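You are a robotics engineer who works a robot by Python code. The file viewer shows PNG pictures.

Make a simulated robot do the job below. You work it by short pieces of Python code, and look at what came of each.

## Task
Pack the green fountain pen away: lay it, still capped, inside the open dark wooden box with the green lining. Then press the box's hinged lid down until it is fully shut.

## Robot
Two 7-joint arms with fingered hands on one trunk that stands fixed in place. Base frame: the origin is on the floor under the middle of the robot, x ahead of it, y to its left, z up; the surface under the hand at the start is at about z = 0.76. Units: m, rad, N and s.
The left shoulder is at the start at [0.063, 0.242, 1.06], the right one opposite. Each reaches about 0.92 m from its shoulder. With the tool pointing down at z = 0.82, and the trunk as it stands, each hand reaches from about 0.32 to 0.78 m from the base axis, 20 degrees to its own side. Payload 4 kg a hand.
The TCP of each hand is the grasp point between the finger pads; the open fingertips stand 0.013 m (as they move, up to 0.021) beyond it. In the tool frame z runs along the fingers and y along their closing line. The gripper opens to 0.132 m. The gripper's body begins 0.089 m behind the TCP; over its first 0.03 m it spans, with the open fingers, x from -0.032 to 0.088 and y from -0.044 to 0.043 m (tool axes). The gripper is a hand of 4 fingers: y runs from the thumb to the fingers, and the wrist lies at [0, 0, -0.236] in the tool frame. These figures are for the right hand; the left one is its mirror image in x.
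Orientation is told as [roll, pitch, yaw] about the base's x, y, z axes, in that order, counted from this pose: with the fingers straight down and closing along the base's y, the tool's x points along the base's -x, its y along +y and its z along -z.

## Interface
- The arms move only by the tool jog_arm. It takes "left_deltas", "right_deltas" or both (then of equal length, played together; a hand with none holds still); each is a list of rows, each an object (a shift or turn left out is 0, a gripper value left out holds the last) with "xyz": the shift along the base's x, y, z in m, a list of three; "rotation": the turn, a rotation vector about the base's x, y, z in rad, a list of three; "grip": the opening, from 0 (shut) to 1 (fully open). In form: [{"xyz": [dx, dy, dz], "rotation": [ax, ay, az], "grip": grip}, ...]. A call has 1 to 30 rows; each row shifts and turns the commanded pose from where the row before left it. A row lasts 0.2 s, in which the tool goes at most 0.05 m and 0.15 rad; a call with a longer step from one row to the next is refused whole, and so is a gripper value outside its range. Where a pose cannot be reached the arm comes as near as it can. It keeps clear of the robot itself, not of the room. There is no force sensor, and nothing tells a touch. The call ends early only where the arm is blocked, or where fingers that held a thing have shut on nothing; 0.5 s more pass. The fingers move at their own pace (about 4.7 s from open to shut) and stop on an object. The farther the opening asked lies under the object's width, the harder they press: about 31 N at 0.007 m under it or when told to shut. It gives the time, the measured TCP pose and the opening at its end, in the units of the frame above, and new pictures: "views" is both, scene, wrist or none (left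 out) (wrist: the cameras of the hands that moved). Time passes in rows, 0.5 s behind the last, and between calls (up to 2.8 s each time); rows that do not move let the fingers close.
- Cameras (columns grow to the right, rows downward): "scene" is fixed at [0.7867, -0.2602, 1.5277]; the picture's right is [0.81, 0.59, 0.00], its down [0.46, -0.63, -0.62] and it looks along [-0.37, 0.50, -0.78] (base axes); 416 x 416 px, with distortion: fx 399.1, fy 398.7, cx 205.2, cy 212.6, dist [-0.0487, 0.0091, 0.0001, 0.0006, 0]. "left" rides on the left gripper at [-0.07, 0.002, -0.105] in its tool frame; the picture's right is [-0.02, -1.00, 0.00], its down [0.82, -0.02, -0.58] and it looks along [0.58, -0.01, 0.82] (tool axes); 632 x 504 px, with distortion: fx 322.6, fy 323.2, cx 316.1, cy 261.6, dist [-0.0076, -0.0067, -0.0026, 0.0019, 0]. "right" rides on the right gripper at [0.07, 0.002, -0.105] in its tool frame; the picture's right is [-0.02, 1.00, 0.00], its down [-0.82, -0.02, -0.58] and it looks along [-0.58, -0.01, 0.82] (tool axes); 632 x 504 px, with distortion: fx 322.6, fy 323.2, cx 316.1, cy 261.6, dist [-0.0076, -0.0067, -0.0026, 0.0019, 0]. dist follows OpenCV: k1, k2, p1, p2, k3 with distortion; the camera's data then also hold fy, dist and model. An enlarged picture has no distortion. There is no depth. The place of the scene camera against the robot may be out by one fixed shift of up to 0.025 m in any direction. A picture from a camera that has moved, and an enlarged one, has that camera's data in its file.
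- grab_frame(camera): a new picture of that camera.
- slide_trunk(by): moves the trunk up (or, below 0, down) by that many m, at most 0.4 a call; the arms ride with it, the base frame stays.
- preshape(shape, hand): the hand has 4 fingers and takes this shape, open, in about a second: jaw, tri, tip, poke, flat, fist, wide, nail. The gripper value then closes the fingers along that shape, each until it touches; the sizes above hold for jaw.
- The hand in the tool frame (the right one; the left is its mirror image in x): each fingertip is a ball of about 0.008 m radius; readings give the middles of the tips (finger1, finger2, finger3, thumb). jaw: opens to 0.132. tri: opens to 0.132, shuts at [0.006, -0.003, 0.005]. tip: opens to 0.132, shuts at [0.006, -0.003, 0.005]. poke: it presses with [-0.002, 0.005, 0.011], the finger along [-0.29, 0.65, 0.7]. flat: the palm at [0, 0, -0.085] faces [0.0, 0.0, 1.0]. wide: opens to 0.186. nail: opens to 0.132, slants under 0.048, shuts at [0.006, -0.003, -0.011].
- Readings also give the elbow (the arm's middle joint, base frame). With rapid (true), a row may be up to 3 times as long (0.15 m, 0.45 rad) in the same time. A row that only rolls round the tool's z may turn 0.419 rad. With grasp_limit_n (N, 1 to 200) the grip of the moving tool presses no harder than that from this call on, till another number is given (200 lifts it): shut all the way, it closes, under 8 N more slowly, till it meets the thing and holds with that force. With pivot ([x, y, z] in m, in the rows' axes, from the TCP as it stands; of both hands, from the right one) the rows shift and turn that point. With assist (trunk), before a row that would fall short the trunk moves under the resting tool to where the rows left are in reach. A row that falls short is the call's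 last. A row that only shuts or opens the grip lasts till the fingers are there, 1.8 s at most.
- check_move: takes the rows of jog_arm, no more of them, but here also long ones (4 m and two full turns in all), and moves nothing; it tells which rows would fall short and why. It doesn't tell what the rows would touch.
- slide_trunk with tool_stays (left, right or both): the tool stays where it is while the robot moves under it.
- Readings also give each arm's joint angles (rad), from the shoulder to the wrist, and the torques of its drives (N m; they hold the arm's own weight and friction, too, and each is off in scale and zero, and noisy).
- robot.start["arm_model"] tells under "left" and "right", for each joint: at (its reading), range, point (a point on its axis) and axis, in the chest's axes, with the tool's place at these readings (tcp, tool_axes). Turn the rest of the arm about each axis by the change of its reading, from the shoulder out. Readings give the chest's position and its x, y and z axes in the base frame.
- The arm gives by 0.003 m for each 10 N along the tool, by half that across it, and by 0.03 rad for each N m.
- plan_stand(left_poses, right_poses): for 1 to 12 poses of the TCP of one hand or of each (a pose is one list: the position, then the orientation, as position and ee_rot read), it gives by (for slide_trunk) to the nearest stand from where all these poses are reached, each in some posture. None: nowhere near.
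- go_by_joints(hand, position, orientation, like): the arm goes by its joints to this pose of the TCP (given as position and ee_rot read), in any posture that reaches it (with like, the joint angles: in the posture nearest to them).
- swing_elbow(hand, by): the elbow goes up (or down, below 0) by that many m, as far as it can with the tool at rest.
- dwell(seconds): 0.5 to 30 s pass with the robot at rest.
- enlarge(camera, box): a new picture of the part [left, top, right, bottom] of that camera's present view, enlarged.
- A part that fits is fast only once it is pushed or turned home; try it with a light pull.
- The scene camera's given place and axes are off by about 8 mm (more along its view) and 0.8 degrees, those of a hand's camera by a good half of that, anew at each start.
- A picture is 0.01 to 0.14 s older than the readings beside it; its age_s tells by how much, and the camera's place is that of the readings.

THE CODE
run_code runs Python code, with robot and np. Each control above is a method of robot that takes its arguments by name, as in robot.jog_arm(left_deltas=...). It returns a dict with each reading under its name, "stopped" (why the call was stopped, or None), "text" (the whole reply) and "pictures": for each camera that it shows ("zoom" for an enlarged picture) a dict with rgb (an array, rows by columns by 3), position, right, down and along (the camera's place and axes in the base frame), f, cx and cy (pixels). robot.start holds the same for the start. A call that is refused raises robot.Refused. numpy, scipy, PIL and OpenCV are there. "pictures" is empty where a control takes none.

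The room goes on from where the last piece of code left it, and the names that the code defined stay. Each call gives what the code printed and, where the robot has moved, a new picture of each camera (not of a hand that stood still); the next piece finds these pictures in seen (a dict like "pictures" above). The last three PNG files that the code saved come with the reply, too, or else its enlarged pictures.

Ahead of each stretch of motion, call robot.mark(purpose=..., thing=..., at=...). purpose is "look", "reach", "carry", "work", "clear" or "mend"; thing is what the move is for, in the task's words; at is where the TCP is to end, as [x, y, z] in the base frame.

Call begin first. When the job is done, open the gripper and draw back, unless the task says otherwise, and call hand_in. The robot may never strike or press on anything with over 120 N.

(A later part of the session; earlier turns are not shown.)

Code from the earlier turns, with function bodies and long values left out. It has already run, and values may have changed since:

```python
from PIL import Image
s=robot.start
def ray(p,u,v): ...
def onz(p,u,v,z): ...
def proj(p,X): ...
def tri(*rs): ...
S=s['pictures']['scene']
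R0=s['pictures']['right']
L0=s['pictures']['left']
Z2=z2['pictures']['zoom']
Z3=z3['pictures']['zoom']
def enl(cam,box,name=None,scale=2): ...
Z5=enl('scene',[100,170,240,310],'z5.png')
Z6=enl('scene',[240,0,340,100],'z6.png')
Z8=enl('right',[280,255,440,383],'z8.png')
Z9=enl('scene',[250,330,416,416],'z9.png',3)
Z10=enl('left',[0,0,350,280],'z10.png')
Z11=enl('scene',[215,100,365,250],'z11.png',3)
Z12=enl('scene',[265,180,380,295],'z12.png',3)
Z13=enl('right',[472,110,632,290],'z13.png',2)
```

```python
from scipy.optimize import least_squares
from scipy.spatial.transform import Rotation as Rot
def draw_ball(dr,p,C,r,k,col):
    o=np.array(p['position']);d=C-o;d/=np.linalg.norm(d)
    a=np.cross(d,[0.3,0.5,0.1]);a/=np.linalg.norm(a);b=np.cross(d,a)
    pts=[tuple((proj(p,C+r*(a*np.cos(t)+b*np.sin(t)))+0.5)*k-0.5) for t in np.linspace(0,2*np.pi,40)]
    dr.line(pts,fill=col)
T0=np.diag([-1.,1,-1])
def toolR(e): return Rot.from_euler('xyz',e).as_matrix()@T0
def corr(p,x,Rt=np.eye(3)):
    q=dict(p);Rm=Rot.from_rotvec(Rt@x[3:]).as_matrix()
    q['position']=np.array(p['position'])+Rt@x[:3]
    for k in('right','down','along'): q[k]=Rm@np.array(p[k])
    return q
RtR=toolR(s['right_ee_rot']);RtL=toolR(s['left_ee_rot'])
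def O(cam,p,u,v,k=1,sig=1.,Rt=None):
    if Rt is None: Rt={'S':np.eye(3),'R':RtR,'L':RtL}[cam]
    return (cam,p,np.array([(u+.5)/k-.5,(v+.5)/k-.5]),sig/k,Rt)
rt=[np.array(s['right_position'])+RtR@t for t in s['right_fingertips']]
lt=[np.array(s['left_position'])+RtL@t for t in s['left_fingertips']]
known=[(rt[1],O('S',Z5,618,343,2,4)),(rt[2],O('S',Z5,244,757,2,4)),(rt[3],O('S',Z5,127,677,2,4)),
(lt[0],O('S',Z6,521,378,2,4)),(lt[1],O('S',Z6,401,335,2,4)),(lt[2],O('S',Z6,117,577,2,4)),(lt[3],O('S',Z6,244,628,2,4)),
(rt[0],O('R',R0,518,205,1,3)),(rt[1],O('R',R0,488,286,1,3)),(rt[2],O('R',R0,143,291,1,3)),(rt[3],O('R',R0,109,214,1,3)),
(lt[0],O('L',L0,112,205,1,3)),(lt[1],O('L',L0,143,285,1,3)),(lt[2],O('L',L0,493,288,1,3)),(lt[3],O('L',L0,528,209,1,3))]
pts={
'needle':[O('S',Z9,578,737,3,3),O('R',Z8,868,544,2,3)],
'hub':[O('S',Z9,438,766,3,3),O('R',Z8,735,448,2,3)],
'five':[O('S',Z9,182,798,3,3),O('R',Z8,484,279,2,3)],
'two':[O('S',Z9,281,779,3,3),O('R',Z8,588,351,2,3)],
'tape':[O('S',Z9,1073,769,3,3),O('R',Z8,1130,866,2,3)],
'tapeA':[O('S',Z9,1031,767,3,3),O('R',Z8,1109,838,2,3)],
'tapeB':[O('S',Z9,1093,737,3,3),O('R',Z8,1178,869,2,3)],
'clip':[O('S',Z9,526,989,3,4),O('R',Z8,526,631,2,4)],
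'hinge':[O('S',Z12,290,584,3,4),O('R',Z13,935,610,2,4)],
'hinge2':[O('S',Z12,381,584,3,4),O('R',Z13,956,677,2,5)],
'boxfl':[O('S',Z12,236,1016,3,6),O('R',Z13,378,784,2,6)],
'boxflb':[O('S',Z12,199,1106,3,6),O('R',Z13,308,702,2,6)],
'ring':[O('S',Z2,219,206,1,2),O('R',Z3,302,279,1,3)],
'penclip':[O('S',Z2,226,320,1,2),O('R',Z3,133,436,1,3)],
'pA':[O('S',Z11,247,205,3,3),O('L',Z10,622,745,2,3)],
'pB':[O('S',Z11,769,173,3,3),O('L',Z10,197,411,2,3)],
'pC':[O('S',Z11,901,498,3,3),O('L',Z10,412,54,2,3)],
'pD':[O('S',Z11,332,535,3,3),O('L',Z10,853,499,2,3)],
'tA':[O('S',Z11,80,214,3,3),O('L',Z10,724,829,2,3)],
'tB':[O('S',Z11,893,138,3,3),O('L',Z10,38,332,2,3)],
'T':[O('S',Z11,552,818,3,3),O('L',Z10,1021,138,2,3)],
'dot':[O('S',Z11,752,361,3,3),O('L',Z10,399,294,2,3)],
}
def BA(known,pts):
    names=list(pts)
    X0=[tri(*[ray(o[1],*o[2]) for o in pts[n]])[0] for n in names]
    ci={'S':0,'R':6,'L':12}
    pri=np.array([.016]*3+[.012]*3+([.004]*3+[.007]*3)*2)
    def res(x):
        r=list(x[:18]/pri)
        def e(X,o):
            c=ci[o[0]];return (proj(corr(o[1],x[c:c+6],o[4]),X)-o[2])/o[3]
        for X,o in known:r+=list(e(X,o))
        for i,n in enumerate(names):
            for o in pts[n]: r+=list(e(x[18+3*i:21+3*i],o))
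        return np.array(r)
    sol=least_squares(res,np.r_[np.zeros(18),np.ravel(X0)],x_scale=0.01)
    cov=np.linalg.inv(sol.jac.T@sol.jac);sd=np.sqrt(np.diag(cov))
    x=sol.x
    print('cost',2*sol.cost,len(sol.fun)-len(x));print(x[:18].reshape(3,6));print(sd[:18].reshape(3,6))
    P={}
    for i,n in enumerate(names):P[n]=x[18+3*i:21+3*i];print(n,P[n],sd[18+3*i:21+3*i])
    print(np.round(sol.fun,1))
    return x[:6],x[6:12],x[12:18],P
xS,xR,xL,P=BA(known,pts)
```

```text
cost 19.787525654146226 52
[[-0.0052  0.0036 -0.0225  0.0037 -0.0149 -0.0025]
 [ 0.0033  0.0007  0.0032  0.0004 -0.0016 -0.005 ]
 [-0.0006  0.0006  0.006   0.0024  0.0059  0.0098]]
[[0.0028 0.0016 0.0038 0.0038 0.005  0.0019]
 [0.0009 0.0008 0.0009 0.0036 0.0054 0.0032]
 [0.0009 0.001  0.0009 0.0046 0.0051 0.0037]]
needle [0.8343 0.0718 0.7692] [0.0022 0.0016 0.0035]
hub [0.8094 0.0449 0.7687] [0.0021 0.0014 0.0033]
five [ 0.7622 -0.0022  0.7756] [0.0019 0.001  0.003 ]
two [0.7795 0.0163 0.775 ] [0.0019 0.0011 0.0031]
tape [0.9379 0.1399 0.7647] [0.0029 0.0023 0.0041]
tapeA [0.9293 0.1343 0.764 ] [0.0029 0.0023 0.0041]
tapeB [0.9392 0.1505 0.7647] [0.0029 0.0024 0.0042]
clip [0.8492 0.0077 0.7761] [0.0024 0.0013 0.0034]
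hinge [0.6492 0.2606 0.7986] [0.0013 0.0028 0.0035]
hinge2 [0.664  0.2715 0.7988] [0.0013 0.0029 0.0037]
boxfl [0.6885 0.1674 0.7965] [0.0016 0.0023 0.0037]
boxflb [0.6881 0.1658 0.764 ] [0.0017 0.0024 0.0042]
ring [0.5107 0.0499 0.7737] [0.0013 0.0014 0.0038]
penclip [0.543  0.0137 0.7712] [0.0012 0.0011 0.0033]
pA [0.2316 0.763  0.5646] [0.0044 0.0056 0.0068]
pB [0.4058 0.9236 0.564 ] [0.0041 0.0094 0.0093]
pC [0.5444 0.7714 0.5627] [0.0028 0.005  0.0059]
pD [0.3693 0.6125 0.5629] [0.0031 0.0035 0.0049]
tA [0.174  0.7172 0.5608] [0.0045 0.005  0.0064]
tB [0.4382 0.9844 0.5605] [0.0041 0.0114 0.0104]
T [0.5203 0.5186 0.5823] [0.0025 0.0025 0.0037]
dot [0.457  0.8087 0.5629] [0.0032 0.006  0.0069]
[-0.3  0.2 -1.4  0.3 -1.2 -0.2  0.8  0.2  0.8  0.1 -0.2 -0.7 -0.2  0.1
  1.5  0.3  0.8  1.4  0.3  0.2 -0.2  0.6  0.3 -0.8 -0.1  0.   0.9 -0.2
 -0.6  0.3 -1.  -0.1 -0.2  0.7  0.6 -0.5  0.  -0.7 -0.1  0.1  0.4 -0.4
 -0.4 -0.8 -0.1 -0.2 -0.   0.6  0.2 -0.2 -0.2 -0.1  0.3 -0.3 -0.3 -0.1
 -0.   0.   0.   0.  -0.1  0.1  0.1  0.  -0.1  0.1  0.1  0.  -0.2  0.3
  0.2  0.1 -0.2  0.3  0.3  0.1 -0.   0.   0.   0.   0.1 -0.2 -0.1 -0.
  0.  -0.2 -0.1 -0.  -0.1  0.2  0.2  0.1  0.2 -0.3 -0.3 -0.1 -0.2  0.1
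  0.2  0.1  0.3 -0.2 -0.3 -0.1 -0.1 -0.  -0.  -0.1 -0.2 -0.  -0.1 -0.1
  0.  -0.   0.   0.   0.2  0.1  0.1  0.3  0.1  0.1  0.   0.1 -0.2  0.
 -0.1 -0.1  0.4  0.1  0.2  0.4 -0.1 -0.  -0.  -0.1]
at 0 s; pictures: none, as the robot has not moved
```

```python
def px(u,v,k): return (u+.5)/k-.5,(v+.5)/k-.5
C12=corr(Z12,xS);C2=corr(Z2,xS);C3=corr(Z3,xR,RtR);C11=corr(Z11,xS);C13=corr(Z13,xR,RtR);CS=corr(S,xS);CR0=corr(R0,xR,RtR)
zt=0.763
print('pen ends R',onz(C3,83,407,zt+.0095),onz(C3,535,137,zt+.0095))
print('pen ends S',onz(C2,196,331,zt+.0095),onz(C2,238,99,zt+.0095))
a,b=onz(C3,284,233,zt+.0095),onz(C3,322,325,zt+.0095);print('ring R',a,b,np.linalg.norm(a-b))
a,b=onz(C2,193,203,zt+.0095),onz(C2,245,210,zt+.0095);print('ring S',a,b,np.linalg.norm(a-b))
h1=onz(C12,*px(290,584,3),.7987);h2=onz(C12,*px(871,587,3),.7987)
U=(h2-h1)/np.linalg.norm(h2-h1);V=np.array([-U[1],U[0],0]);H=(h1+h2)/2
print('hinge',H,U,np.degrees(np.arctan2(U[1],U[0])))
def bx(X): return np.array([(X-H)@U,(X-H)@V,X[2]])
for n,(u,v,z) in dict(ifl=(257,994,.797),ifr=(1076,998,.797),ibl=(202,630,.795),ibr=(962,630,.795),ofl=(226,1025,.795),ofr=(1114,1025,.795),obl=(167,598,.797),obr=(995,600,.797),bfl=(197,1108,zt),bfr=(1058,1112,zt),bbl=(139,690,zt),floorbr=(927,702,.769),floorbr2=(927,702,.773)).items():
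    print(n,bx(onz(C12,*px(u,v,3),z)))
def onu(p,u,v,u0):
    o,d=ray(p,u,v);t=(u0-(o-H)@U)/(d@U);return o+t*d
# lid: find depth where width equals
for nm,(l,r) in dict(top_in=((236,203),(1132,207)),top_out=((232,180),(1126,185)),bot_in=((163,571),(995,577)),tab_top=((622,140),(770,140)),tab_bot=((614,192),(760,194))).items():
    for z in ([.80,.805,.81] if nm=='bot_in' else [.88,.89,.90,.91,.92]):
        print(nm,z,bx(onz(C12,*px(*l,3),z)),bx(onz(C12,*px(*r,3),z)))
for (u,v) in((922,515),(955,493),(1262,600),(1262,638)):
    print('lid side R',bx(onu(C13,*px(u,v,2),-0.085)))
print('cup bottom',[bx(onz(C11,*px(u,v,3),zt)) for u,v in((373,985),(530,1105))])
for z in(.85,.86,.87): print('cup top',[bx(onz(C11,*px(u,v,3),z)) for u,v in((414,765),(729,780),(560,652),(570,898))])
```

```text
pen ends R [0.5362 0.0013 0.7725] [0.4853 0.0965 0.7725]
pen ends S [0.537  0.0024 0.7725] [0.4855 0.0949 0.7725]
ring R [0.5018 0.0447 0.7725] [0.5201 0.0559 0.7725] 0.021474789394649512
ring S [0.5011 0.0454 0.7725] [0.5198 0.0553 0.7725] 0.021208845532558033
hinge [0.6969 0.2954 0.7987] [0.8052 0.593  0.    ] 36.3703634032686
ifl [-0.078  -0.0934  0.797 ]
ifr [ 0.0778 -0.0936  0.797 ]
ibl [-0.0774 -0.0088  0.795 ]
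ibr [ 0.0769 -0.0079  0.795 ]
ofl [-0.0842 -0.099   0.795 ]
ofr [ 0.0846 -0.0982  0.795 ]
obl [-0.0841 -0.0024  0.797 ]
obr [ 0.0845 -0.0019  0.797 ]
bfl [-0.0843 -0.0994  0.763 ]
bfr [ 0.0841 -0.0996  0.763 ]
bbl [-0.0843 -0.0022  0.763 ]
floorbr [ 0.0777 -0.0082  0.769 ]
floorbr2 [ 0.0759 -0.0108  0.773 ]
top_in 0.88 [-0.0802  0.0322  0.88  ] [0.0929 0.0326 0.88  ]
top_in 0.89 [-0.0831  0.0238  0.89  ] [0.0873 0.0242 0.89  ]
top_in 0.9 [-0.0859  0.0153  0.9   ] [0.0817 0.0158 0.9   ]
top_in 0.91 [-0.0888  0.0069  0.91  ] [0.076  0.0073 0.91  ]
top_in 0.92 [-0.0917 -0.0015  0.92  ] [ 0.0704 -0.0011  0.92  ]
top_out 0.88 [-0.0802  0.038   0.88  ] [0.0932 0.0382 0.88  ]
top_out 0.89 [-0.0831  0.0295  0.89  ] [0.0876 0.0296 0.89  ]
top_out 0.9 [-0.0859  0.0209  0.9   ] [0.0819 0.0211 0.9   ]
top_out 0.91 [-0.0888  0.0124  0.91  ] [0.0763 0.0126 0.91  ]
top_out 0.92 [-0.0917  0.0039  0.92  ] [0.0707 0.0041 0.92  ]
bot_in 0.8 [-0.0848  0.0021  0.8   ] [0.0844 0.0017 0.8   ]
bot_in 0.805 [-0.0861 -0.0014  0.805 ] [ 0.0819 -0.0018  0.805 ]
bot_in 0.81 [-0.0873 -0.0049  0.81  ] [ 0.0795 -0.0053  0.81  ]
tab_top 0.88 [-0.0027  0.0488  0.88  ] [0.0263 0.0491 0.88  ]
tab_top 0.89 [-0.0068  0.0401  0.89  ] [0.0217 0.0404 0.89  ]
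tab_top 0.9 [-0.0109  0.0315  0.9   ] [0.0172 0.0317 0.9   ]
tab_top 0.91 [-0.015   0.0228  0.91  ] [0.0126 0.023  0.91  ]
tab_top 0.92 [-0.0191  0.0141  0.92  ] [0.008  0.0143 0.92  ]
tab_bot 0.88 [-0.0067  0.0356  0.88  ] [0.0215 0.0353 0.88  ]
tab_bot 0.89 [-0.0107  0.0271  0.89  ] [0.017  0.0268 0.89  ]
tab_bot 0.9 [-0.0148  0.0186  0.9   ] [0.0125 0.0183 0.9   ]
tab_bot 0.91 [-0.0188  0.0101  0.91  ] [0.008  0.0099 0.91  ]
tab_bot 0.92 [-0.0229  0.0016  0.92  ] [0.0036 0.0014 0.92  ]
lid side R [-0.085   0.0012  0.8019]
lid side R [-0.085   0.0075  0.8007]
lid side R [-0.085   0.017   0.8537]
lid side R [-0.085   0.012   0.8605]
cup bottom [array([-0.1177,  0.0694,  0.763 ]), array([-0.0778,  0.028 ,  0.763 ])]
cup top [array([-0.1169,  0.0766,  0.85  ]), array([-0.0338,  0.072 ,  0.85  ]), array([-0.073 ,  0.1178,  0.85  ]), array([-0.0811,  0.0317,  0.85  ])]
cup top [array([-0.1191,  0.0678,  0.86  ]), array([-0.0373,  0.0634,  0.86  ]), array([-0.0758,  0.1084,  0.86  ]), array([-0.0838,  0.0236,  0.86  ])]
cup top [array([-0.1212,  0.0591,  0.87  ]), array([-0.0407,  0.0547,  0.87  ]), array([-0.0787,  0.0991,  0.87  ]), array([-0.0865,  0.0156,  0.87  ])]
at 0 s; pictures: none, as the robot has not moved
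```

```python
def W(u,v,z): 
    X=H+U*u+V*v;X[2]=z;return X
pen=np.array([0.511,0.0495,0.775])
d2r=np.radians
for hand in('left','right'):
  for yp,yb in((-61.5,36.4),(118.5,36.4),(-61.5,-143.6)):
    poses=[[*pen,0,0,d2r(yp)],[*W(0,-.051,.785),0,0,d2r(yb)],[*W(0,.045,.93),0,0,d2r(yb)],[*W(0,-.08,.815),0,0,d2r(yb)]]
    poses=[[float(a) for a in p] for p in poses]
    try:
        r=robot.plan_stand(**{hand+'_poses':poses});print(hand,yp,yb,r['text'])
    except Exception as e: print(hand,yp,yb,e)
Z14=enl('scene',[296,80,416,340],'z14.png',3)
```

```text
left -61.5 36.4 by: -0.2
left 118.5 36.4 by: -0.2
left -61.5 -143.6 by: -0.2
right -61.5 36.4 by: None
right 118.5 36.4 by: None
right -61.5 -143.6 by: None
at 0 s; pictures: scene, z14.png
```

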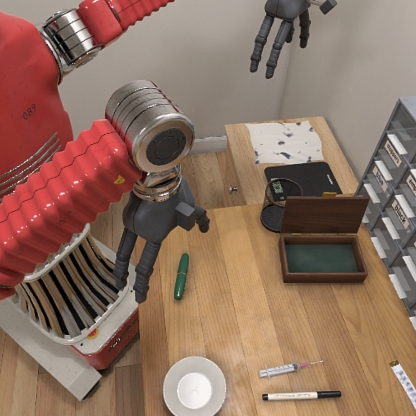

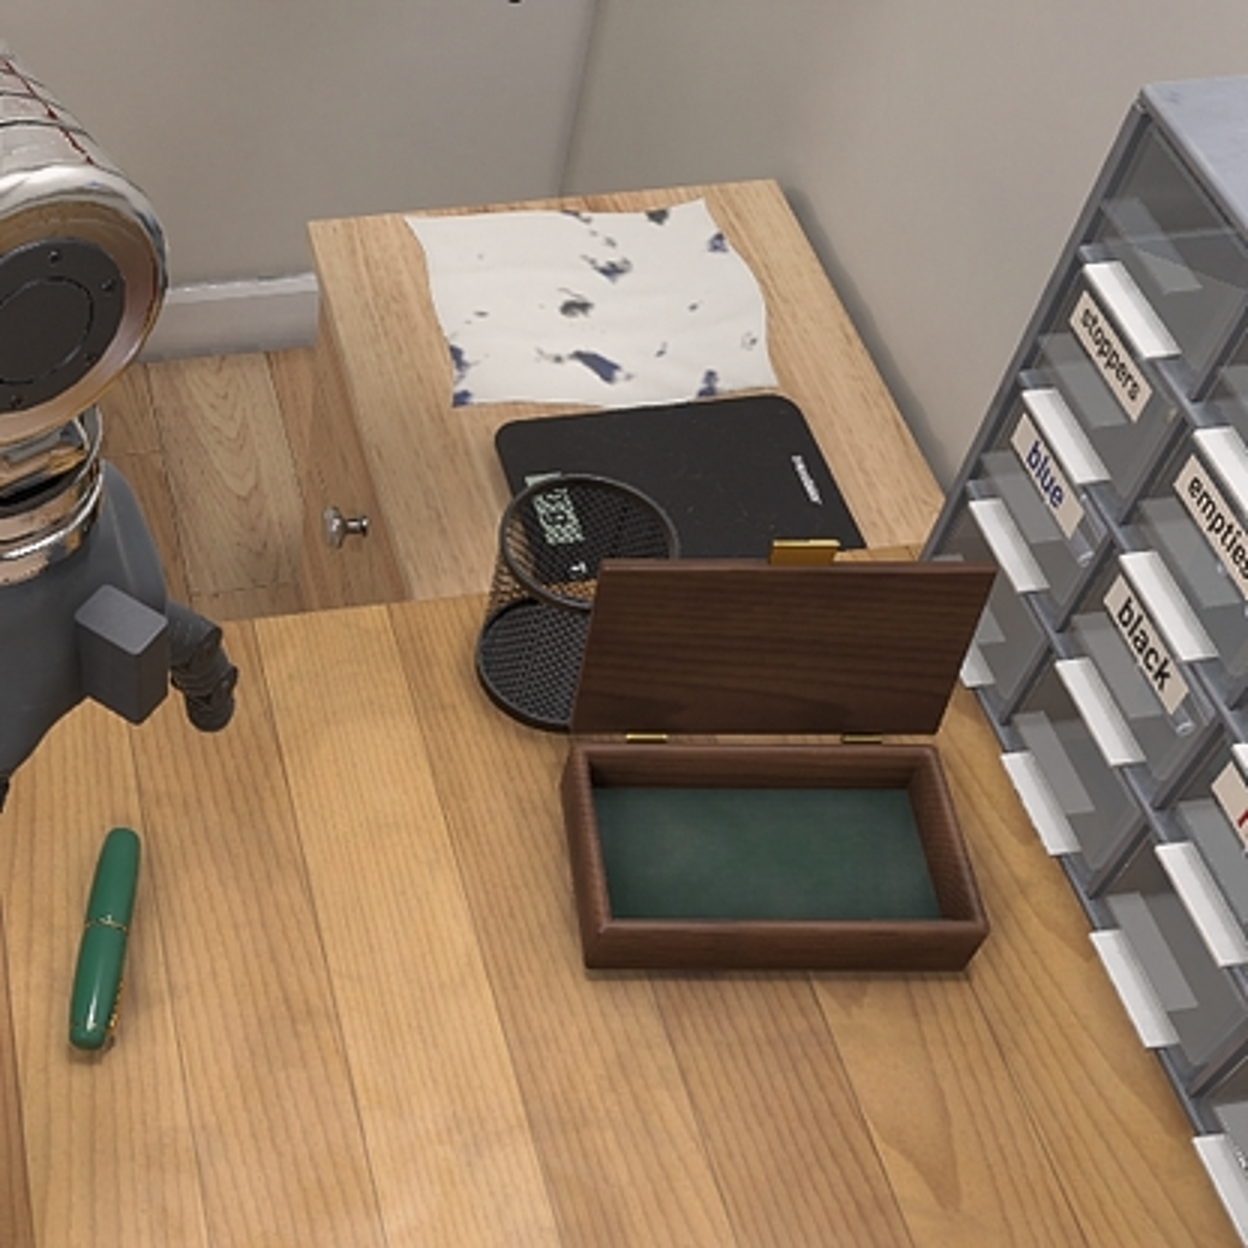

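```python
C14=corr(Z14,xS)
print('cab base',[bx(onz(C14,*px(u,v,3),zt)) for u,v in((970,695),(1080,895),(1185,1110))])
print('handles',[bx(onz(C14,*px(u,v,3),zt+.012)) for u,v in((1001,755),(1052,855),(1090,932),(1148,1047))])
for z in (1.0,1.05,1.1): print('cab top',bx(onz(C14,*px(1142,87,3),z)))
def chk(hand,start,wps):
    p=np.array(start[hand+'_position']);Rr=Rot.from_euler('xyz',start[hand+'_ee_rot']);rows=[]
    for q,Q in wps:
        rows.append({'xyz':[float(a) for a in np.array(q)-p],'rotation':[float(a) for a in (Q*Rr.inv()).as_rotvec()]});p=np.array(q);Rr=Q
    return rows
Y=lambda d:Rot.from_euler('z',d,degrees=True)
for nm,p in dict(pen=[*pen,0,0,d2r(-61.5)],box=[*W(0,-.051,.785),0,0,d2r(36.4)],box2=[*W(-.012,-.048,.785),0,0,d2r(36.4)],boxup=[*W(-.012,-.048,.86),0,0,d2r(36.4)],boxup2=[*W(-.012,-.03,.935),0,0,d2r(36.4)],back=[*W(0,.045,.935),0,0,d2r(36.4)],back2=[*W(0,.045,.89),0,0,d2r(36.4)],press=[*W(0,-.08,.815),0,0,d2r(36.4)],press2=[*W(-.02,-.07,.815),0,0,d2r(36.4)]).items():
    print(nm,np.round(p,3),robot.plan_stand(left_poses=[[float(a) for a in p]])['text'])
print(robot.check_move(left_deltas=chk('left',s,[(W(-.01,-.05,.93),Y(36.4)),(W(-.01,-.05,.85),Y(36.4)),(W(-.01,-.05,.785),Y(36.4))]))['text'])
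```

```text
cab base [array([0.1244, 0.0522, 0.763 ]), array([ 0.1465, -0.0607,  0.763 ]), array([ 0.1611, -0.1646,  0.763 ])]
handles [array([0.1242, 0.0082, 0.775 ]), array([ 0.1331, -0.0468,  0.775 ]), array([ 0.139 , -0.0864,  0.775 ]), array([ 0.1477, -0.1416,  0.775 ])]
cab top [0.1644 0.2157 1.    ]
cab top [0.1224 0.1454 1.05  ]
cab top [0.0805 0.0751 1.1   ]
pen [ 0.511  0.05   0.775  0.     0.    -1.073] by: -0.1
box [0.727 0.254 0.785 0.    0.    0.635] by: -0.2
box2 [0.716 0.25  0.785 0.    0.    0.635] by: -0.2
boxup [0.716 0.25  0.86  0.    0.    0.635] by: -0.1
boxup2 [0.705 0.264 0.935 0.    0.    0.635] by: None
back [0.67  0.332 0.935 0.    0.    0.635] by: 0.0
back2 [0.67  0.332 0.89  0.    0.    0.635] by: -0.1
press [0.744 0.231 0.815 0.    0.    0.635] by: -0.2
press2 [0.722 0.227 0.815 0.    0.    0.635] by: -0.2
every row is in reach
left fingertips at the last pose, as now bent (base frame): [[0.688, 0.321, 0.781], [0.659, 0.299, 0.781], [0.747, 0.18, 0.781], [0.776, 0.201, 0.781]]
at 0 s; pictures: scene
```

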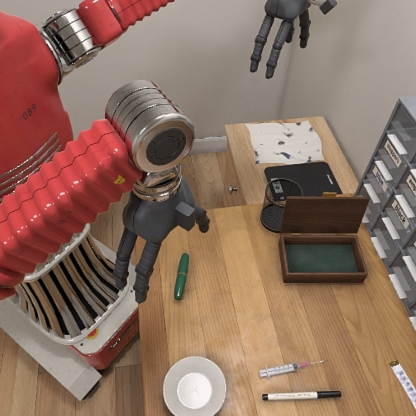

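```python
pd=np.array([0.4854-0.5366,0.0957-0.0018,0]);pd/=np.linalg.norm(pd);yp=np.degrees(np.arctan2(pd[1],pd[0]))-180;print(yp)
g=np.array([0.5107,0.0502,0.78])+0.004*pd
wl=[(g+[0,0,.07],Y(yp)),(g,Y(yp)),(g+[0,0,.07],Y(yp)),(W(-.008,-.05,.85),Y(36.4)),(W(-.008,-.05,.785),Y(36.4)),(W(-.008,-.045,.87),Y(36.4)),(W(-.008,-.02,.935),Y(36.4)),(W(-.008,.055,.935),Y(36.4)),(W(-.008,.055,.885),Y(36.4)),(W(-.008,-.02,.895),Y(36.4)),(W(-.008,-.065,.86),Y(36.4)),(W(-.008,-.08,.812),Y(36.4))]
rp=np.array([0.50,-0.23,1.0035])
wr=[(rp,Y(0))]*len(wl)
print(robot.check_move(left_deltas=chk('left',s,wl),right_deltas=chk('right',s,wr))['text'])
```

```text
-61.39809130472173
every row is in reach
left fingertips at the last pose, as now bent (base frame): [[0.708, 0.298, 0.808], [0.679, 0.276, 0.808], [0.766, 0.157, 0.808], [0.795, 0.178, 0.808]]
right fingertips at the last pose, as now bent (base frame): [[0.481, -0.157, 0.999], [0.517, -0.157, 0.999], [0.517, -0.305, 0.999], [0.481, -0.305, 0.999]]
at 0 s; pictures: scene
```

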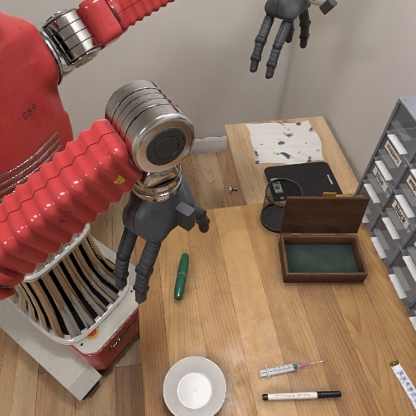

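```python
def ease(n,a=0.25):
    t=np.linspace(0,1,2001);v=np.minimum(1,np.minimum(t,1-t)/a);v=np.sin(v*np.pi/2);c=np.cumsum(v);c=(c-c[0])/(c[-1]-c[0])
    return np.interp(np.arange(1,n+1)/n,t,c)
def bez(ctrl,ss):
    from math import comb
    ctrl=np.array(ctrl,float);n=len(ctrl)-1;t=np.linspace(0,1,1001)
    C=sum(comb(n,i)*((1-t)**(n-i)*t**i)[:,None]*ctrl[i] for i in range(n+1))
    L=np.r_[0,np.cumsum(np.linalg.norm(np.diff(C,axis=0),axis=1))];L/=L[-1]
    return np.stack([np.interp(ss,L,C[:,k]) for k in range(3)],1)
def slerp(A,B,ss):
    w=(B*A.inv()).as_rotvec();return [Rot.from_rotvec(w*t)*A for t in ss]
cmd={h:(np.array(s[h+'_position']),Rot.from_euler('xyz',s[h+'_ee_rot'])) for h in('left','right')}
def mk(hand,Ps,Rs,grips=None):
    p,Rr=cmd[hand];rows=[]
    for i,(q,Q) in enumerate(zip(Ps,Rs)):
        row={'xyz':[float(a) for a in q-p],'rotation':[float(a) for a in (Q*Rr.inv()).as_rotvec()]}
        if grips is not None and grips[i] is not None: row['grip']=float(grips[i])
        rows.append(row);p,Rr=np.array(q),Q
    print(hand,len(rows),'max step',max(np.linalg.norm(r['xyz']) for r in rows),max(np.linalg.norm(r['rotation']) for r in rows))
    return rows,(p,Rr)
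def show(r,hand='left'):
    print('t',r['time'],'stopped',r['stopped'])
    for k in r:
        if k.startswith(hand+'_') or k.startswith('chest p'): print(k,r[k])
n=20;ss=ease(n)
pre=np.array([g[0],g[1],0.84]);p0=cmd['left'][0]
Ps=bez([p0,[0.47,0.30,1.01],pre+[0,0,.10],pre],ss)
rl,el=mk('left',Ps,slerp(cmd['left'][1],Y(yp),ss),[0.32]*n)
sr=np.r_[ease(10),np.ones(n-10)]
rr,er=mk('right',bez([cmd['right'][0],rp],sr),[cmd['right'][1]]*n)
c=robot.check_move(left_deltas=rl,right_deltas=rr)['text'];print(c)
if c.startswith('every row'):
    robot.mark(purpose='reach',thing='green fountain pen',at=[float(a) for a in g])
    r=robot.jog_arm(left_deltas=rl,right_deltas=rr,views='both');cmd['left']=el;cmd['right']=er
    show(r);show(r,'right');r1=r
```

```text
left 20 max step 0.029826856436597396 0.06547638924823504
right 20 max step 0.024937135577219854 0.0
every row is in reach
left fingertips at the last pose, as now bent (base frame): [[0.582, 0.075, 0.836], [0.564, 0.106, 0.836], [0.434, 0.035, 0.836], [0.452, 0.004, 0.836]]
right fingertips at the last pose, as now bent (base frame): [[0.481, -0.157, 0.999], [0.517, -0.157, 0.999], [0.517, -0.305, 0.999], [0.481, -0.305, 0.999]]
t 5.0 stopped None
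left_position [0.509, 0.0551, 0.8411]
left_ee_rot [-0.003, -0.002, -1.067]
left_gripper_width 0.0415
left_shape jaw
left_fingertips [[-0.0181, 0.0296, 0.0051], [0.0184, 0.029, 0.0043], [0.0181, -0.0296, 0.0049], [-0.0178, -0.0286, 0.0046]]
left_joint angles [1.95, 0.422, -1.782, 1.752, -1.396, 1.414, -1.34]
left_joint torques [25.86, -0.92, 7.94, -1.26, 0.18, -0.15, 0.12]
left_elbow [0.3892, 0.3591, 1.1246]
chest position [0.0445, 0.0007, 1.0609]
t 5.0 stopped None
right_position [0.4992, -0.2295, 1.0043]
right_ee_rot [0.0, 0.003, 0.0]
right_gripper_width 0.1323
right_shape jaw
right_fingertips [[0.0175, 0.0743, 0.0056], [-0.0181, 0.0745, 0.005], [-0.0181, -0.0741, 0.0058], [0.0183, -0.0741, 0.0048]]
right_joint angles [2.065, 0.824, -1.478, 1.796, 1.873, -1.841, -0.548]
right_joint torques [13.85, -4.04, 6.95, -1.81, 0.11, -0.09, 0.03]
right_elbow [0.3132, -0.4817, 1.1475]
chest position [0.0445, 0.0007, 1.0609]
at 5 s; pictures: scene, right, left
```

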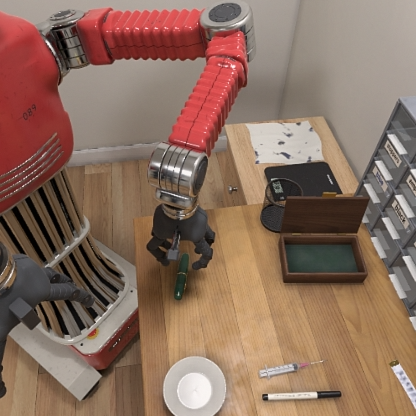

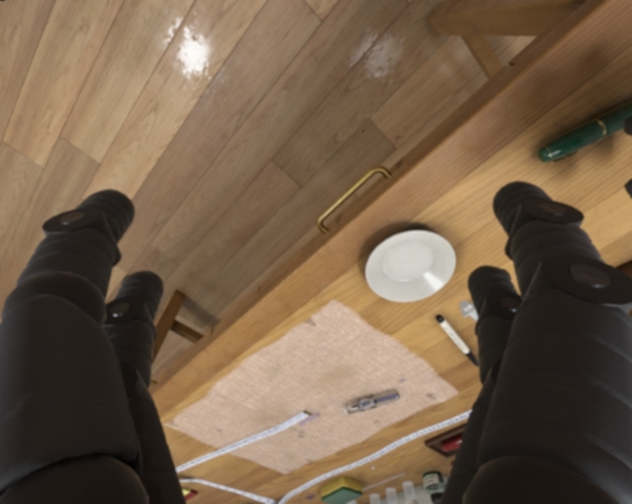

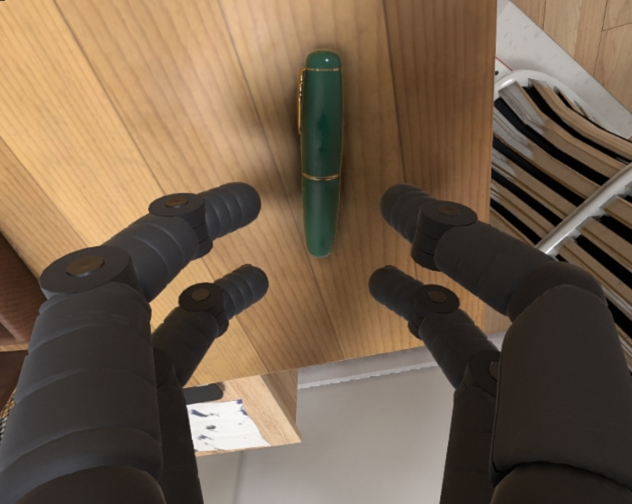

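```python
L1=r1['pictures']['left'];Rt1=toolR(r1['left_ee_rot']);p1=np.array(r1['left_position'])
CL1=corr(L1,xL,Rt1)
def ontoolx(p,u,v,x0,Rt,pp):
    o,d=ray(p,u,v);o=Rt.T@(o-pp);d=Rt.T@d;return o+d*(x0-o[0])/d[0]
for nm,(u,v,x0) in dict(f1d=(177,203,-.028),f1m=(85,266,-.029),f2d=(200,295,.008),thd=(449,211,-.028),f3d=(437,296,.008)).items(): print(nm,ontoolx(CL1,u,v,x0,Rt1,p1))
Z15=enl('left',[180,35,460,275],'z15.png',2)
Z16=enl('scene',[135,200,235,305],'z16.png',3)
Z17=enl('right',[522,85,632,175],'z17.png',2)
C15=corr(Z15,xL,Rt1)
print('ring',proj(C15,P['ring'])*2,'clip',proj(C15,P['penclip'])*2)
for t in r1['left_fingertips']: print(proj(C15,p1+Rt1@t)*2,proj(corr(Z16,xS),p1+Rt1@t)*3)
```

```text
f1d [-0.028  0.043 -0.012]
f1m [-0.029   0.0509 -0.0447]
f2d [ 0.008   0.0433 -0.0118]
thd [-0.028  -0.0361 -0.0151]
f3d [ 0.008  -0.0424 -0.0111]
ring [635.1921 603.8527] clip [545.6953 175.1431]
[290.1788 727.7338] [749.3834 789.1791]
[ 340.2444 1064.3618] [776.7683 598.1059]
[ 925.5197 1063.6788] [431.2419 560.8523]
[977.4208 742.4089] [396.9301 743.5264]
at 5 s; pictures: z15.png, z16.png, z17.png
```

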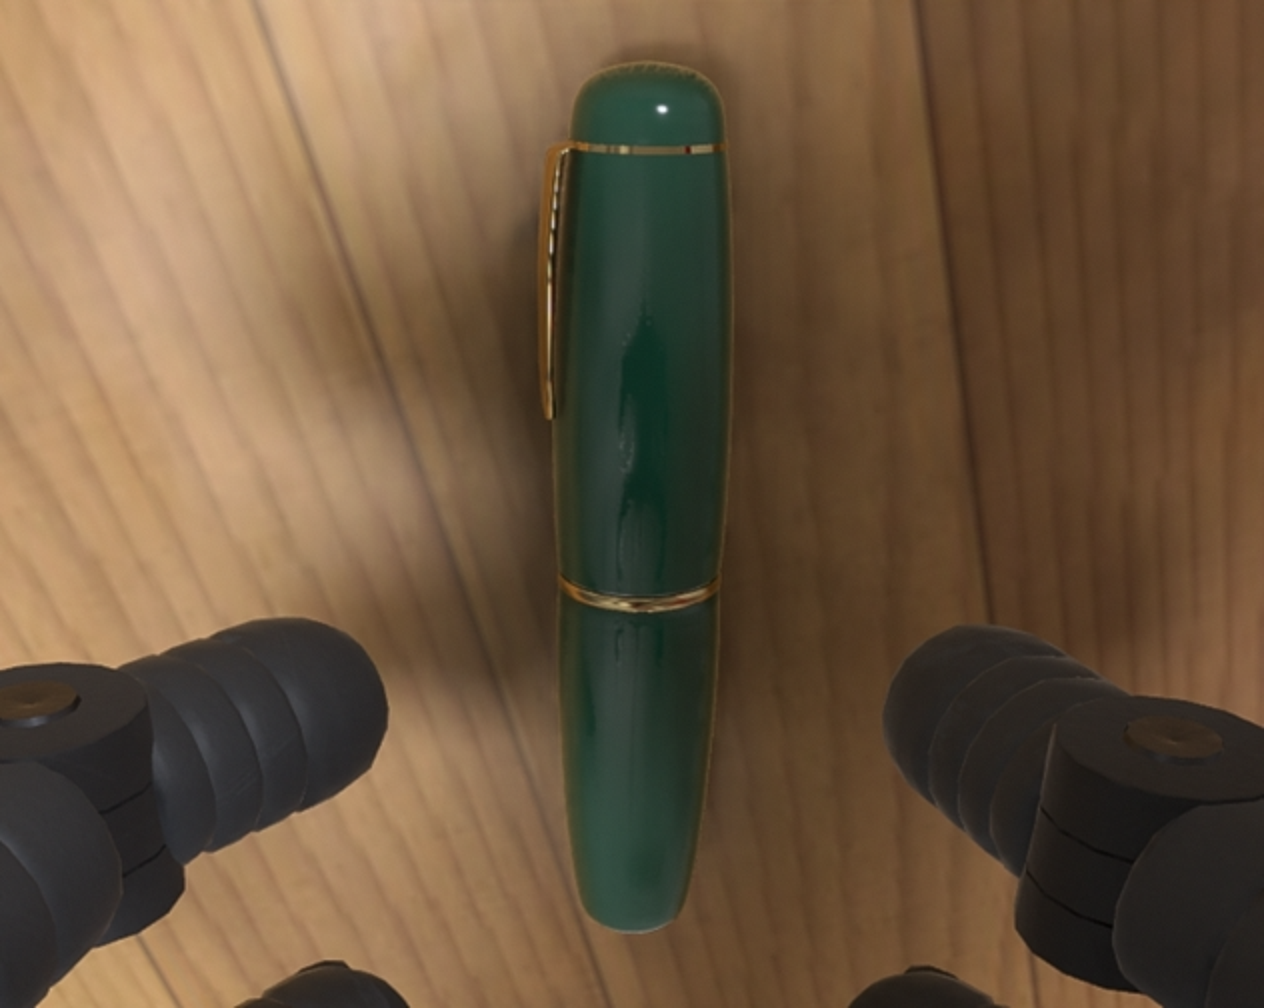

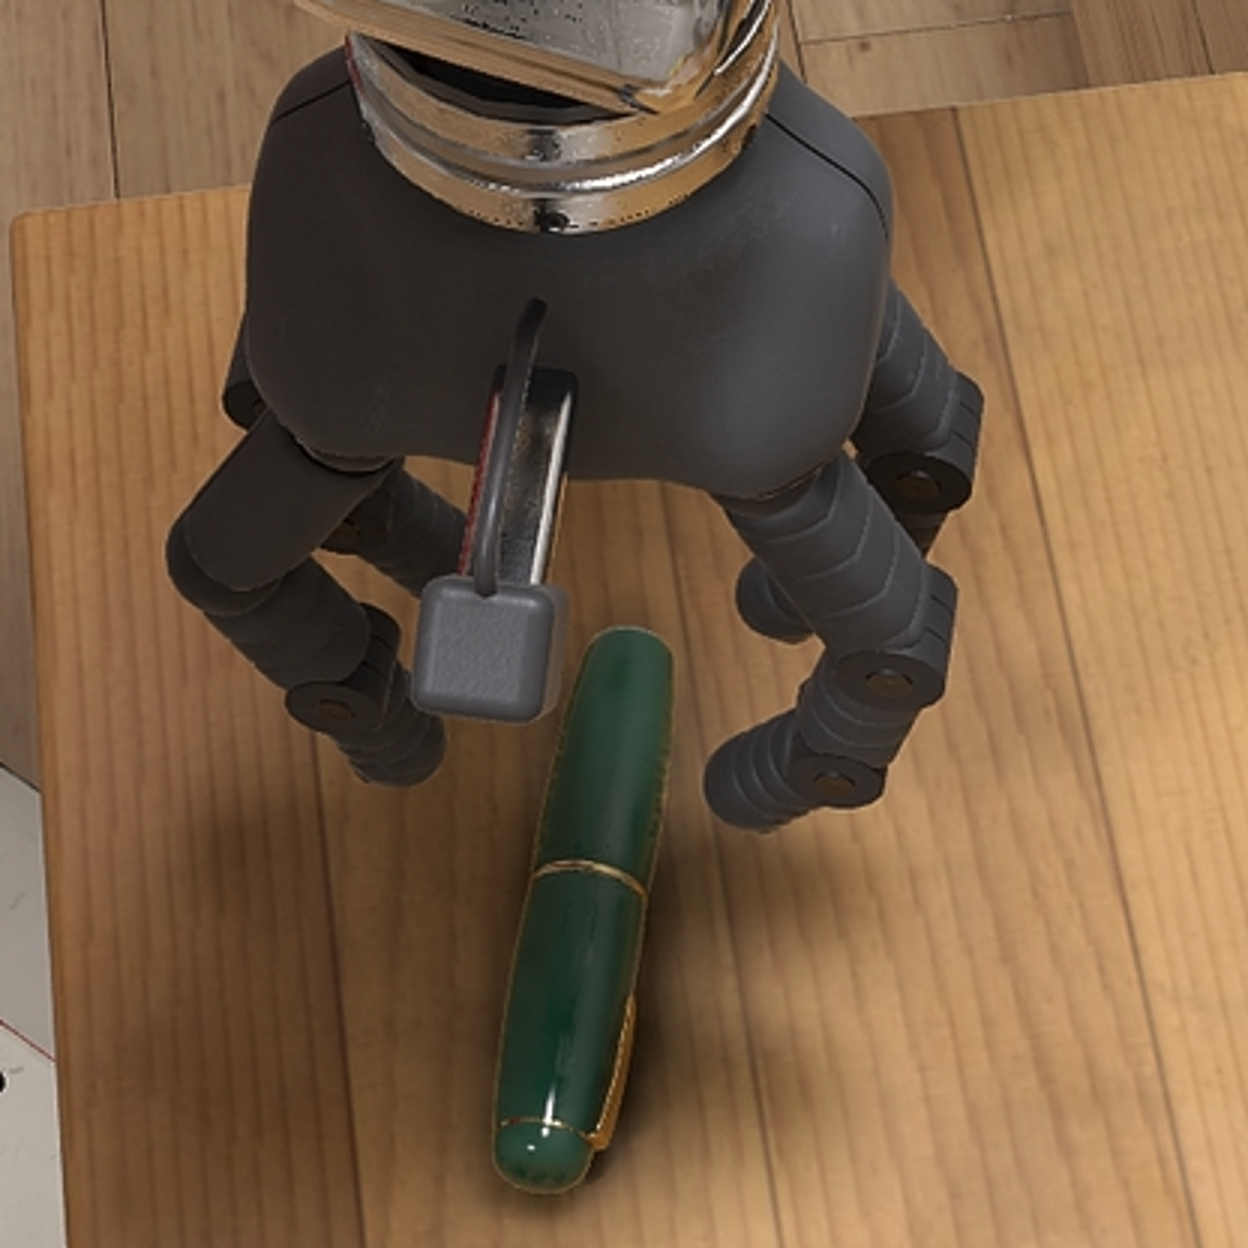

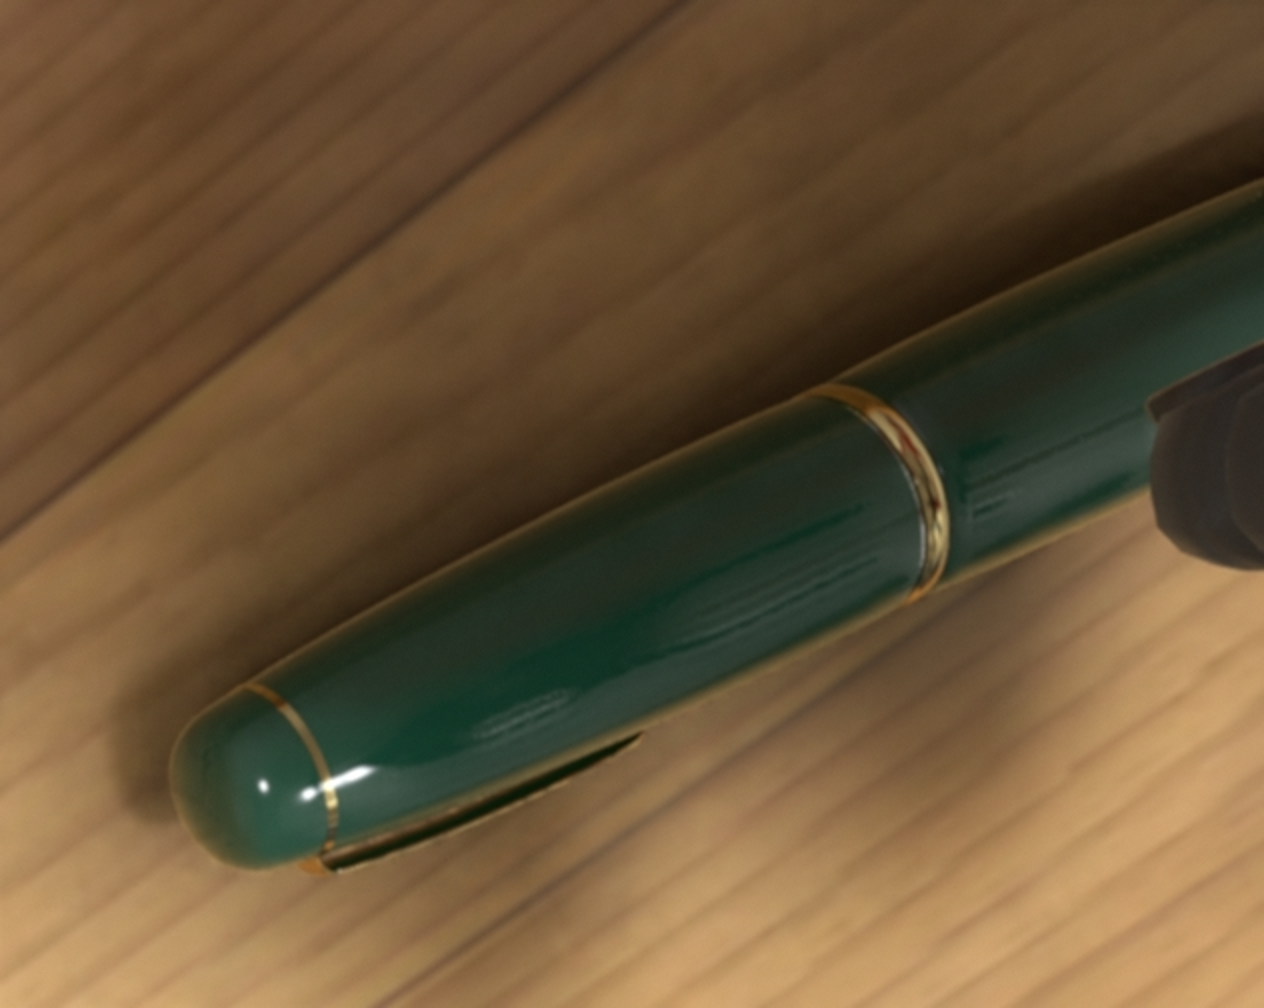

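```python
RtR1=toolR(r1['right_ee_rot'])
pts['ring']+= [O('L',Z15,640,579,2,4,Rt1),O('S',Z16,589,887,3,4),O('R',Z17,862,497,2,10,RtR1)]
pts['ring2']=[O('L',Z15,647,147,2,4,Rt1),O('S',Z16,543,1133,3,4),O('R',Z17,277,772,2,10,RtR1),O('R',Z3,111,398,1,3)]
pts['cliptip']=[O('L',Z15,548,417,2,4,Rt1),O('R',Z3,238,378,1,3),O('S',Z16,633,997,3,6)]
tp=[p1+Rt1@t for t in r1['left_fingertips']]
known+=[(tp[0],O('S',Z16,750,783,3,5)),(tp[1],O('S',Z16,781,596,3,5)),(tp[3],O('S',Z16,398,739,3,5)),(tp[0],O('L',Z15,288,716,2,10,Rt1)),(tp[3],O('L',Z15,980,722,2,10,Rt1))]
xS,xR,xL,P=BA(known,pts)
C15=corr(Z15,xL,Rt1)
zr=P['ring'][2]
for a,b in(((560,580),(720,577)),((553,430),(732,430)),((561,700),(716,700)),((645,62),(633,925))):
    A,B=onz(C15,*px(*a,2),zr),onz(C15,*px(*b,2),zr);print(Rt1.T@((A+B)/2-p1),np.linalg.norm(A-B))
print(cmd['left'][0],p1)
```

```text
cost 35.68385053388733 76
[[-0.0033  0.0047 -0.0185 -0.0006 -0.0152 -0.0008]
 [ 0.004   0.0008  0.0031  0.0032 -0.0051 -0.0039]
 [ 0.0007  0.0009  0.0059  0.0042  0.005   0.0096]]
[[0.002  0.0014 0.0023 0.0026 0.0027 0.0015]
 [0.0008 0.0008 0.0008 0.0028 0.0031 0.002 ]
 [0.0006 0.0007 0.0008 0.0042 0.0034 0.0034]]
needle [0.836  0.0709 0.7693] [0.0012 0.001  0.0021]
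hub [0.8111 0.044  0.7686] [0.0011 0.0008 0.002 ]
five [ 0.7638 -0.0033  0.7754] [0.001  0.0007 0.0018]
two [0.7811 0.0153 0.7749] [0.001  0.0007 0.0019]
tape [0.9397 0.139  0.7651] [0.0016 0.0013 0.0025]
tapeA [0.9311 0.1334 0.7644] [0.0015 0.0013 0.0024]
tapeB [0.941  0.1495 0.7651] [0.0016 0.0014 0.0025]
clip [0.8511 0.0066 0.7762] [0.0014 0.0009 0.0022]
hinge [0.65   0.2598 0.7983] [0.0008 0.0017 0.0023]
hinge2 [0.6649 0.2708 0.7985] [0.0008 0.0019 0.0025]
boxfl [0.6896 0.1668 0.7962] [0.0011 0.0017 0.0027]
boxflb [0.6891 0.165  0.7637] [0.0011 0.0018 0.0031]
ring [0.5109 0.0487 0.7726] [0.0006 0.0007 0.0016]
penclip [0.5436 0.0126 0.7706] [0.0007 0.0008 0.0022]
pA [0.2289 0.7644 0.5592] [0.0038 0.0055 0.0061]
pB [0.4036 0.9278 0.5566] [0.0033 0.0092 0.0084]
pC [0.5438 0.7729 0.5578] [0.0018 0.0048 0.0052]
pD [0.3679 0.6126 0.559 ] [0.0023 0.0034 0.0044]
tA [0.1712 0.7181 0.5559] [0.0039 0.0049 0.0057]
tB [0.4361 0.9897 0.5525] [0.0032 0.011  0.0094]
T [0.5198 0.5183 0.5792] [0.0016 0.0024 0.0033]
dot [0.4556 0.8108 0.5572] [0.0023 0.0059 0.0062]
ring2 [0.5344 0.0068 0.773 ] [0.0005 0.0005 0.0015]
cliptip [0.5308 0.0361 0.7747] [0.0006 0.0008 0.0026]
[-0.2  0.3 -1.2 -0.  -1.3 -0.1  1.   0.2  0.8  0.5 -0.7 -0.6  0.2  0.2
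  1.5  0.6  0.7  1.4  0.   0.1 -0.2 -0.   0.6 -1.3 -0.1 -0.2  0.9 -0.5
 -0.7  0.3 -1.2 -0.  -0.1  0.8  0.7 -0.5  0.6 -0.8  0.6  0.2  0.1 -1.4
 -0.7 -1.5  0.2 -0.9  0.4 -0.5  0.2  0.2 -0.4 -0.5  0.5 -0.1  0.2 -0.1
  0.1  0.7  0.1 -0.2 -0.2 -0.1  0.2 -0.2 -0.2 -0.1 -0.1  0.1  0.1  0.
 -0.1  0.1  0.1  0.  -0.1  0.2  0.2  0.1 -0.3  0.4  0.3  0.1 -0.3  0.4
  0.4  0.1 -0.1  0.1  0.1  0.   0.  -0.1 -0.1 -0.   0.  -0.1 -0.1 -0.
 -0.1  0.2  0.2  0.1  0.2 -0.3 -0.3 -0.1 -0.3  0.3 -0.5 -0.7 -0.3  1.2
 -0.   0.4 -0.4  1.   0.6 -0.3 -0.5 -0.3 -0.2 -0.1 -0.  -0.3 -0.1 -0.
 -0.  -0.1  0.1 -0.   0.   0.1  0.   0.   0.   0.  -0.1 -0.1 -0.  -0.1
  0.1 -0.   0.   0.   0.2  0.   0.1  0.2 -0.1 -0.  -0.  -0.   0.2  0.1
  0.3  0.7  0.6  1.  -0.2 -0.8 -0.2  0.1 -0.5 -0.2  0.1 -0.2]
[-0.0071 -0.0013  0.0686] 0.020356129646221865
[-0.0253 -0.0012  0.0686] 0.02137956735332164
[ 0.0097 -0.0016  0.0685] 0.020833993355365885
[-0.0079 -0.001   0.0686] 0.1082593240262298
[0.5088 0.0537 0.84  ] [0.509  0.0551 0.8411]
at 5 s; pictures: none, as the robot has not moved
```

```python
g=P['ring']+0.004*pd;g[2]=0.779;g[1]-=0.0005
n=6;ss=ease(n,0.4)
rl,el=mk('left',bez([cmd['left'][0],g],ss),[cmd['left'][1]]*n)
robot.mark(purpose='reach',thing='green fountain pen',at=[float(a) for a in g])
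rl+=[{'grip':0.0},{},{}]
r=robot.jog_arm(left_deltas=rl,grasp_limit_n=9,views='both');cmd['left']=el;show(r);r2=r
print(g)
```

```text
left 6 max step 0.01427661629682732 0.0
t 8.4 stopped None
left_position [0.5083, 0.0527, 0.7805]
left_ee_rot [-0.003, -0.002, -1.067]
left_gripper_width 0.0163
left_shape jaw
left_fingertips [[-0.0189, 0.0169, 0.0053], [0.0174, 0.0151, 0.0045], [0.0178, -0.0165, 0.0054], [-0.0183, -0.0151, 0.0055]]
left_joint angles [1.864, 0.401, -1.848, 1.742, -1.487, 1.323, -1.323]
left_joint torques [25.25, -1.54, 7.49, -0.91, 0.14, -0.14, 0.08]
left_elbow [0.3976, 0.3543, 1.0949]
chest position [0.0443, 0.0007, 1.0618]
[0.509  0.0517 0.779 ]
at 8 s; pictures: scene, left
```

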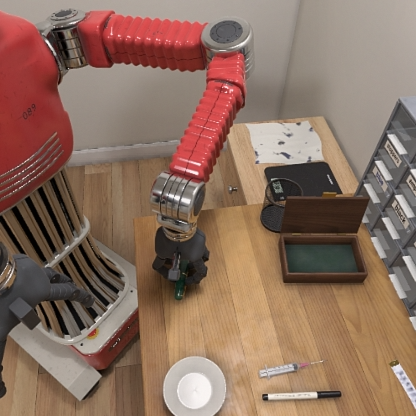

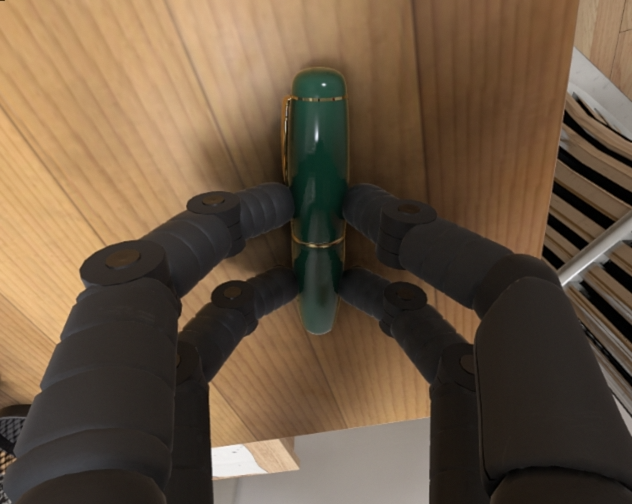

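```python
Z18=enl('left',[150,55,490,345],'z18.png',2)
robot.mark(purpose='carry',thing='green fountain pen',at=[float(a) for a in W(-.006,-.051,.79)])
up=cmd['left'][0]+[0,0,0.035]
rl,el=mk('left',bez([cmd['left'][0],up],ease(5,0.4)),[cmd['left'][1]]*5)
r=robot.jog_arm(left_deltas=rl,views='both');cmd['left']=el;show(r);r3=r
Z19=enl('left',[150,55,490,345],'z19.png',2)
```

```text
left 5 max step 0.00986894528094906 0.0
t 9.7 stopped stopped in row 5 (left hand): the held thing left the tool; the commanded pose is now the measured one
left_position [0.509, 0.0527, 0.8154]
left_ee_rot [-0.006, -0.003, -1.064]
left_gripper_width 0.0015
left_shape jaw
left_fingertips [[-0.0178, 0.0086, 0.0052], [0.0173, 0.0073, 0.0047], [0.0183, -0.008, 0.0049], [-0.0178, -0.0078, 0.0053]]
left_joint angles [1.911, 0.412, -1.808, 1.747, -1.436, 1.375, -1.332]
left_joint torques [24.77, -0.97, 7.9, -0.58, 0.09, -0.21, 0.18]
left_elbow [0.3976, 0.356, 1.1134]
chest position [0.0444, 0.0006, 1.0618]
at 10 s; pictures: scene, left, z18.png, z19.png
```

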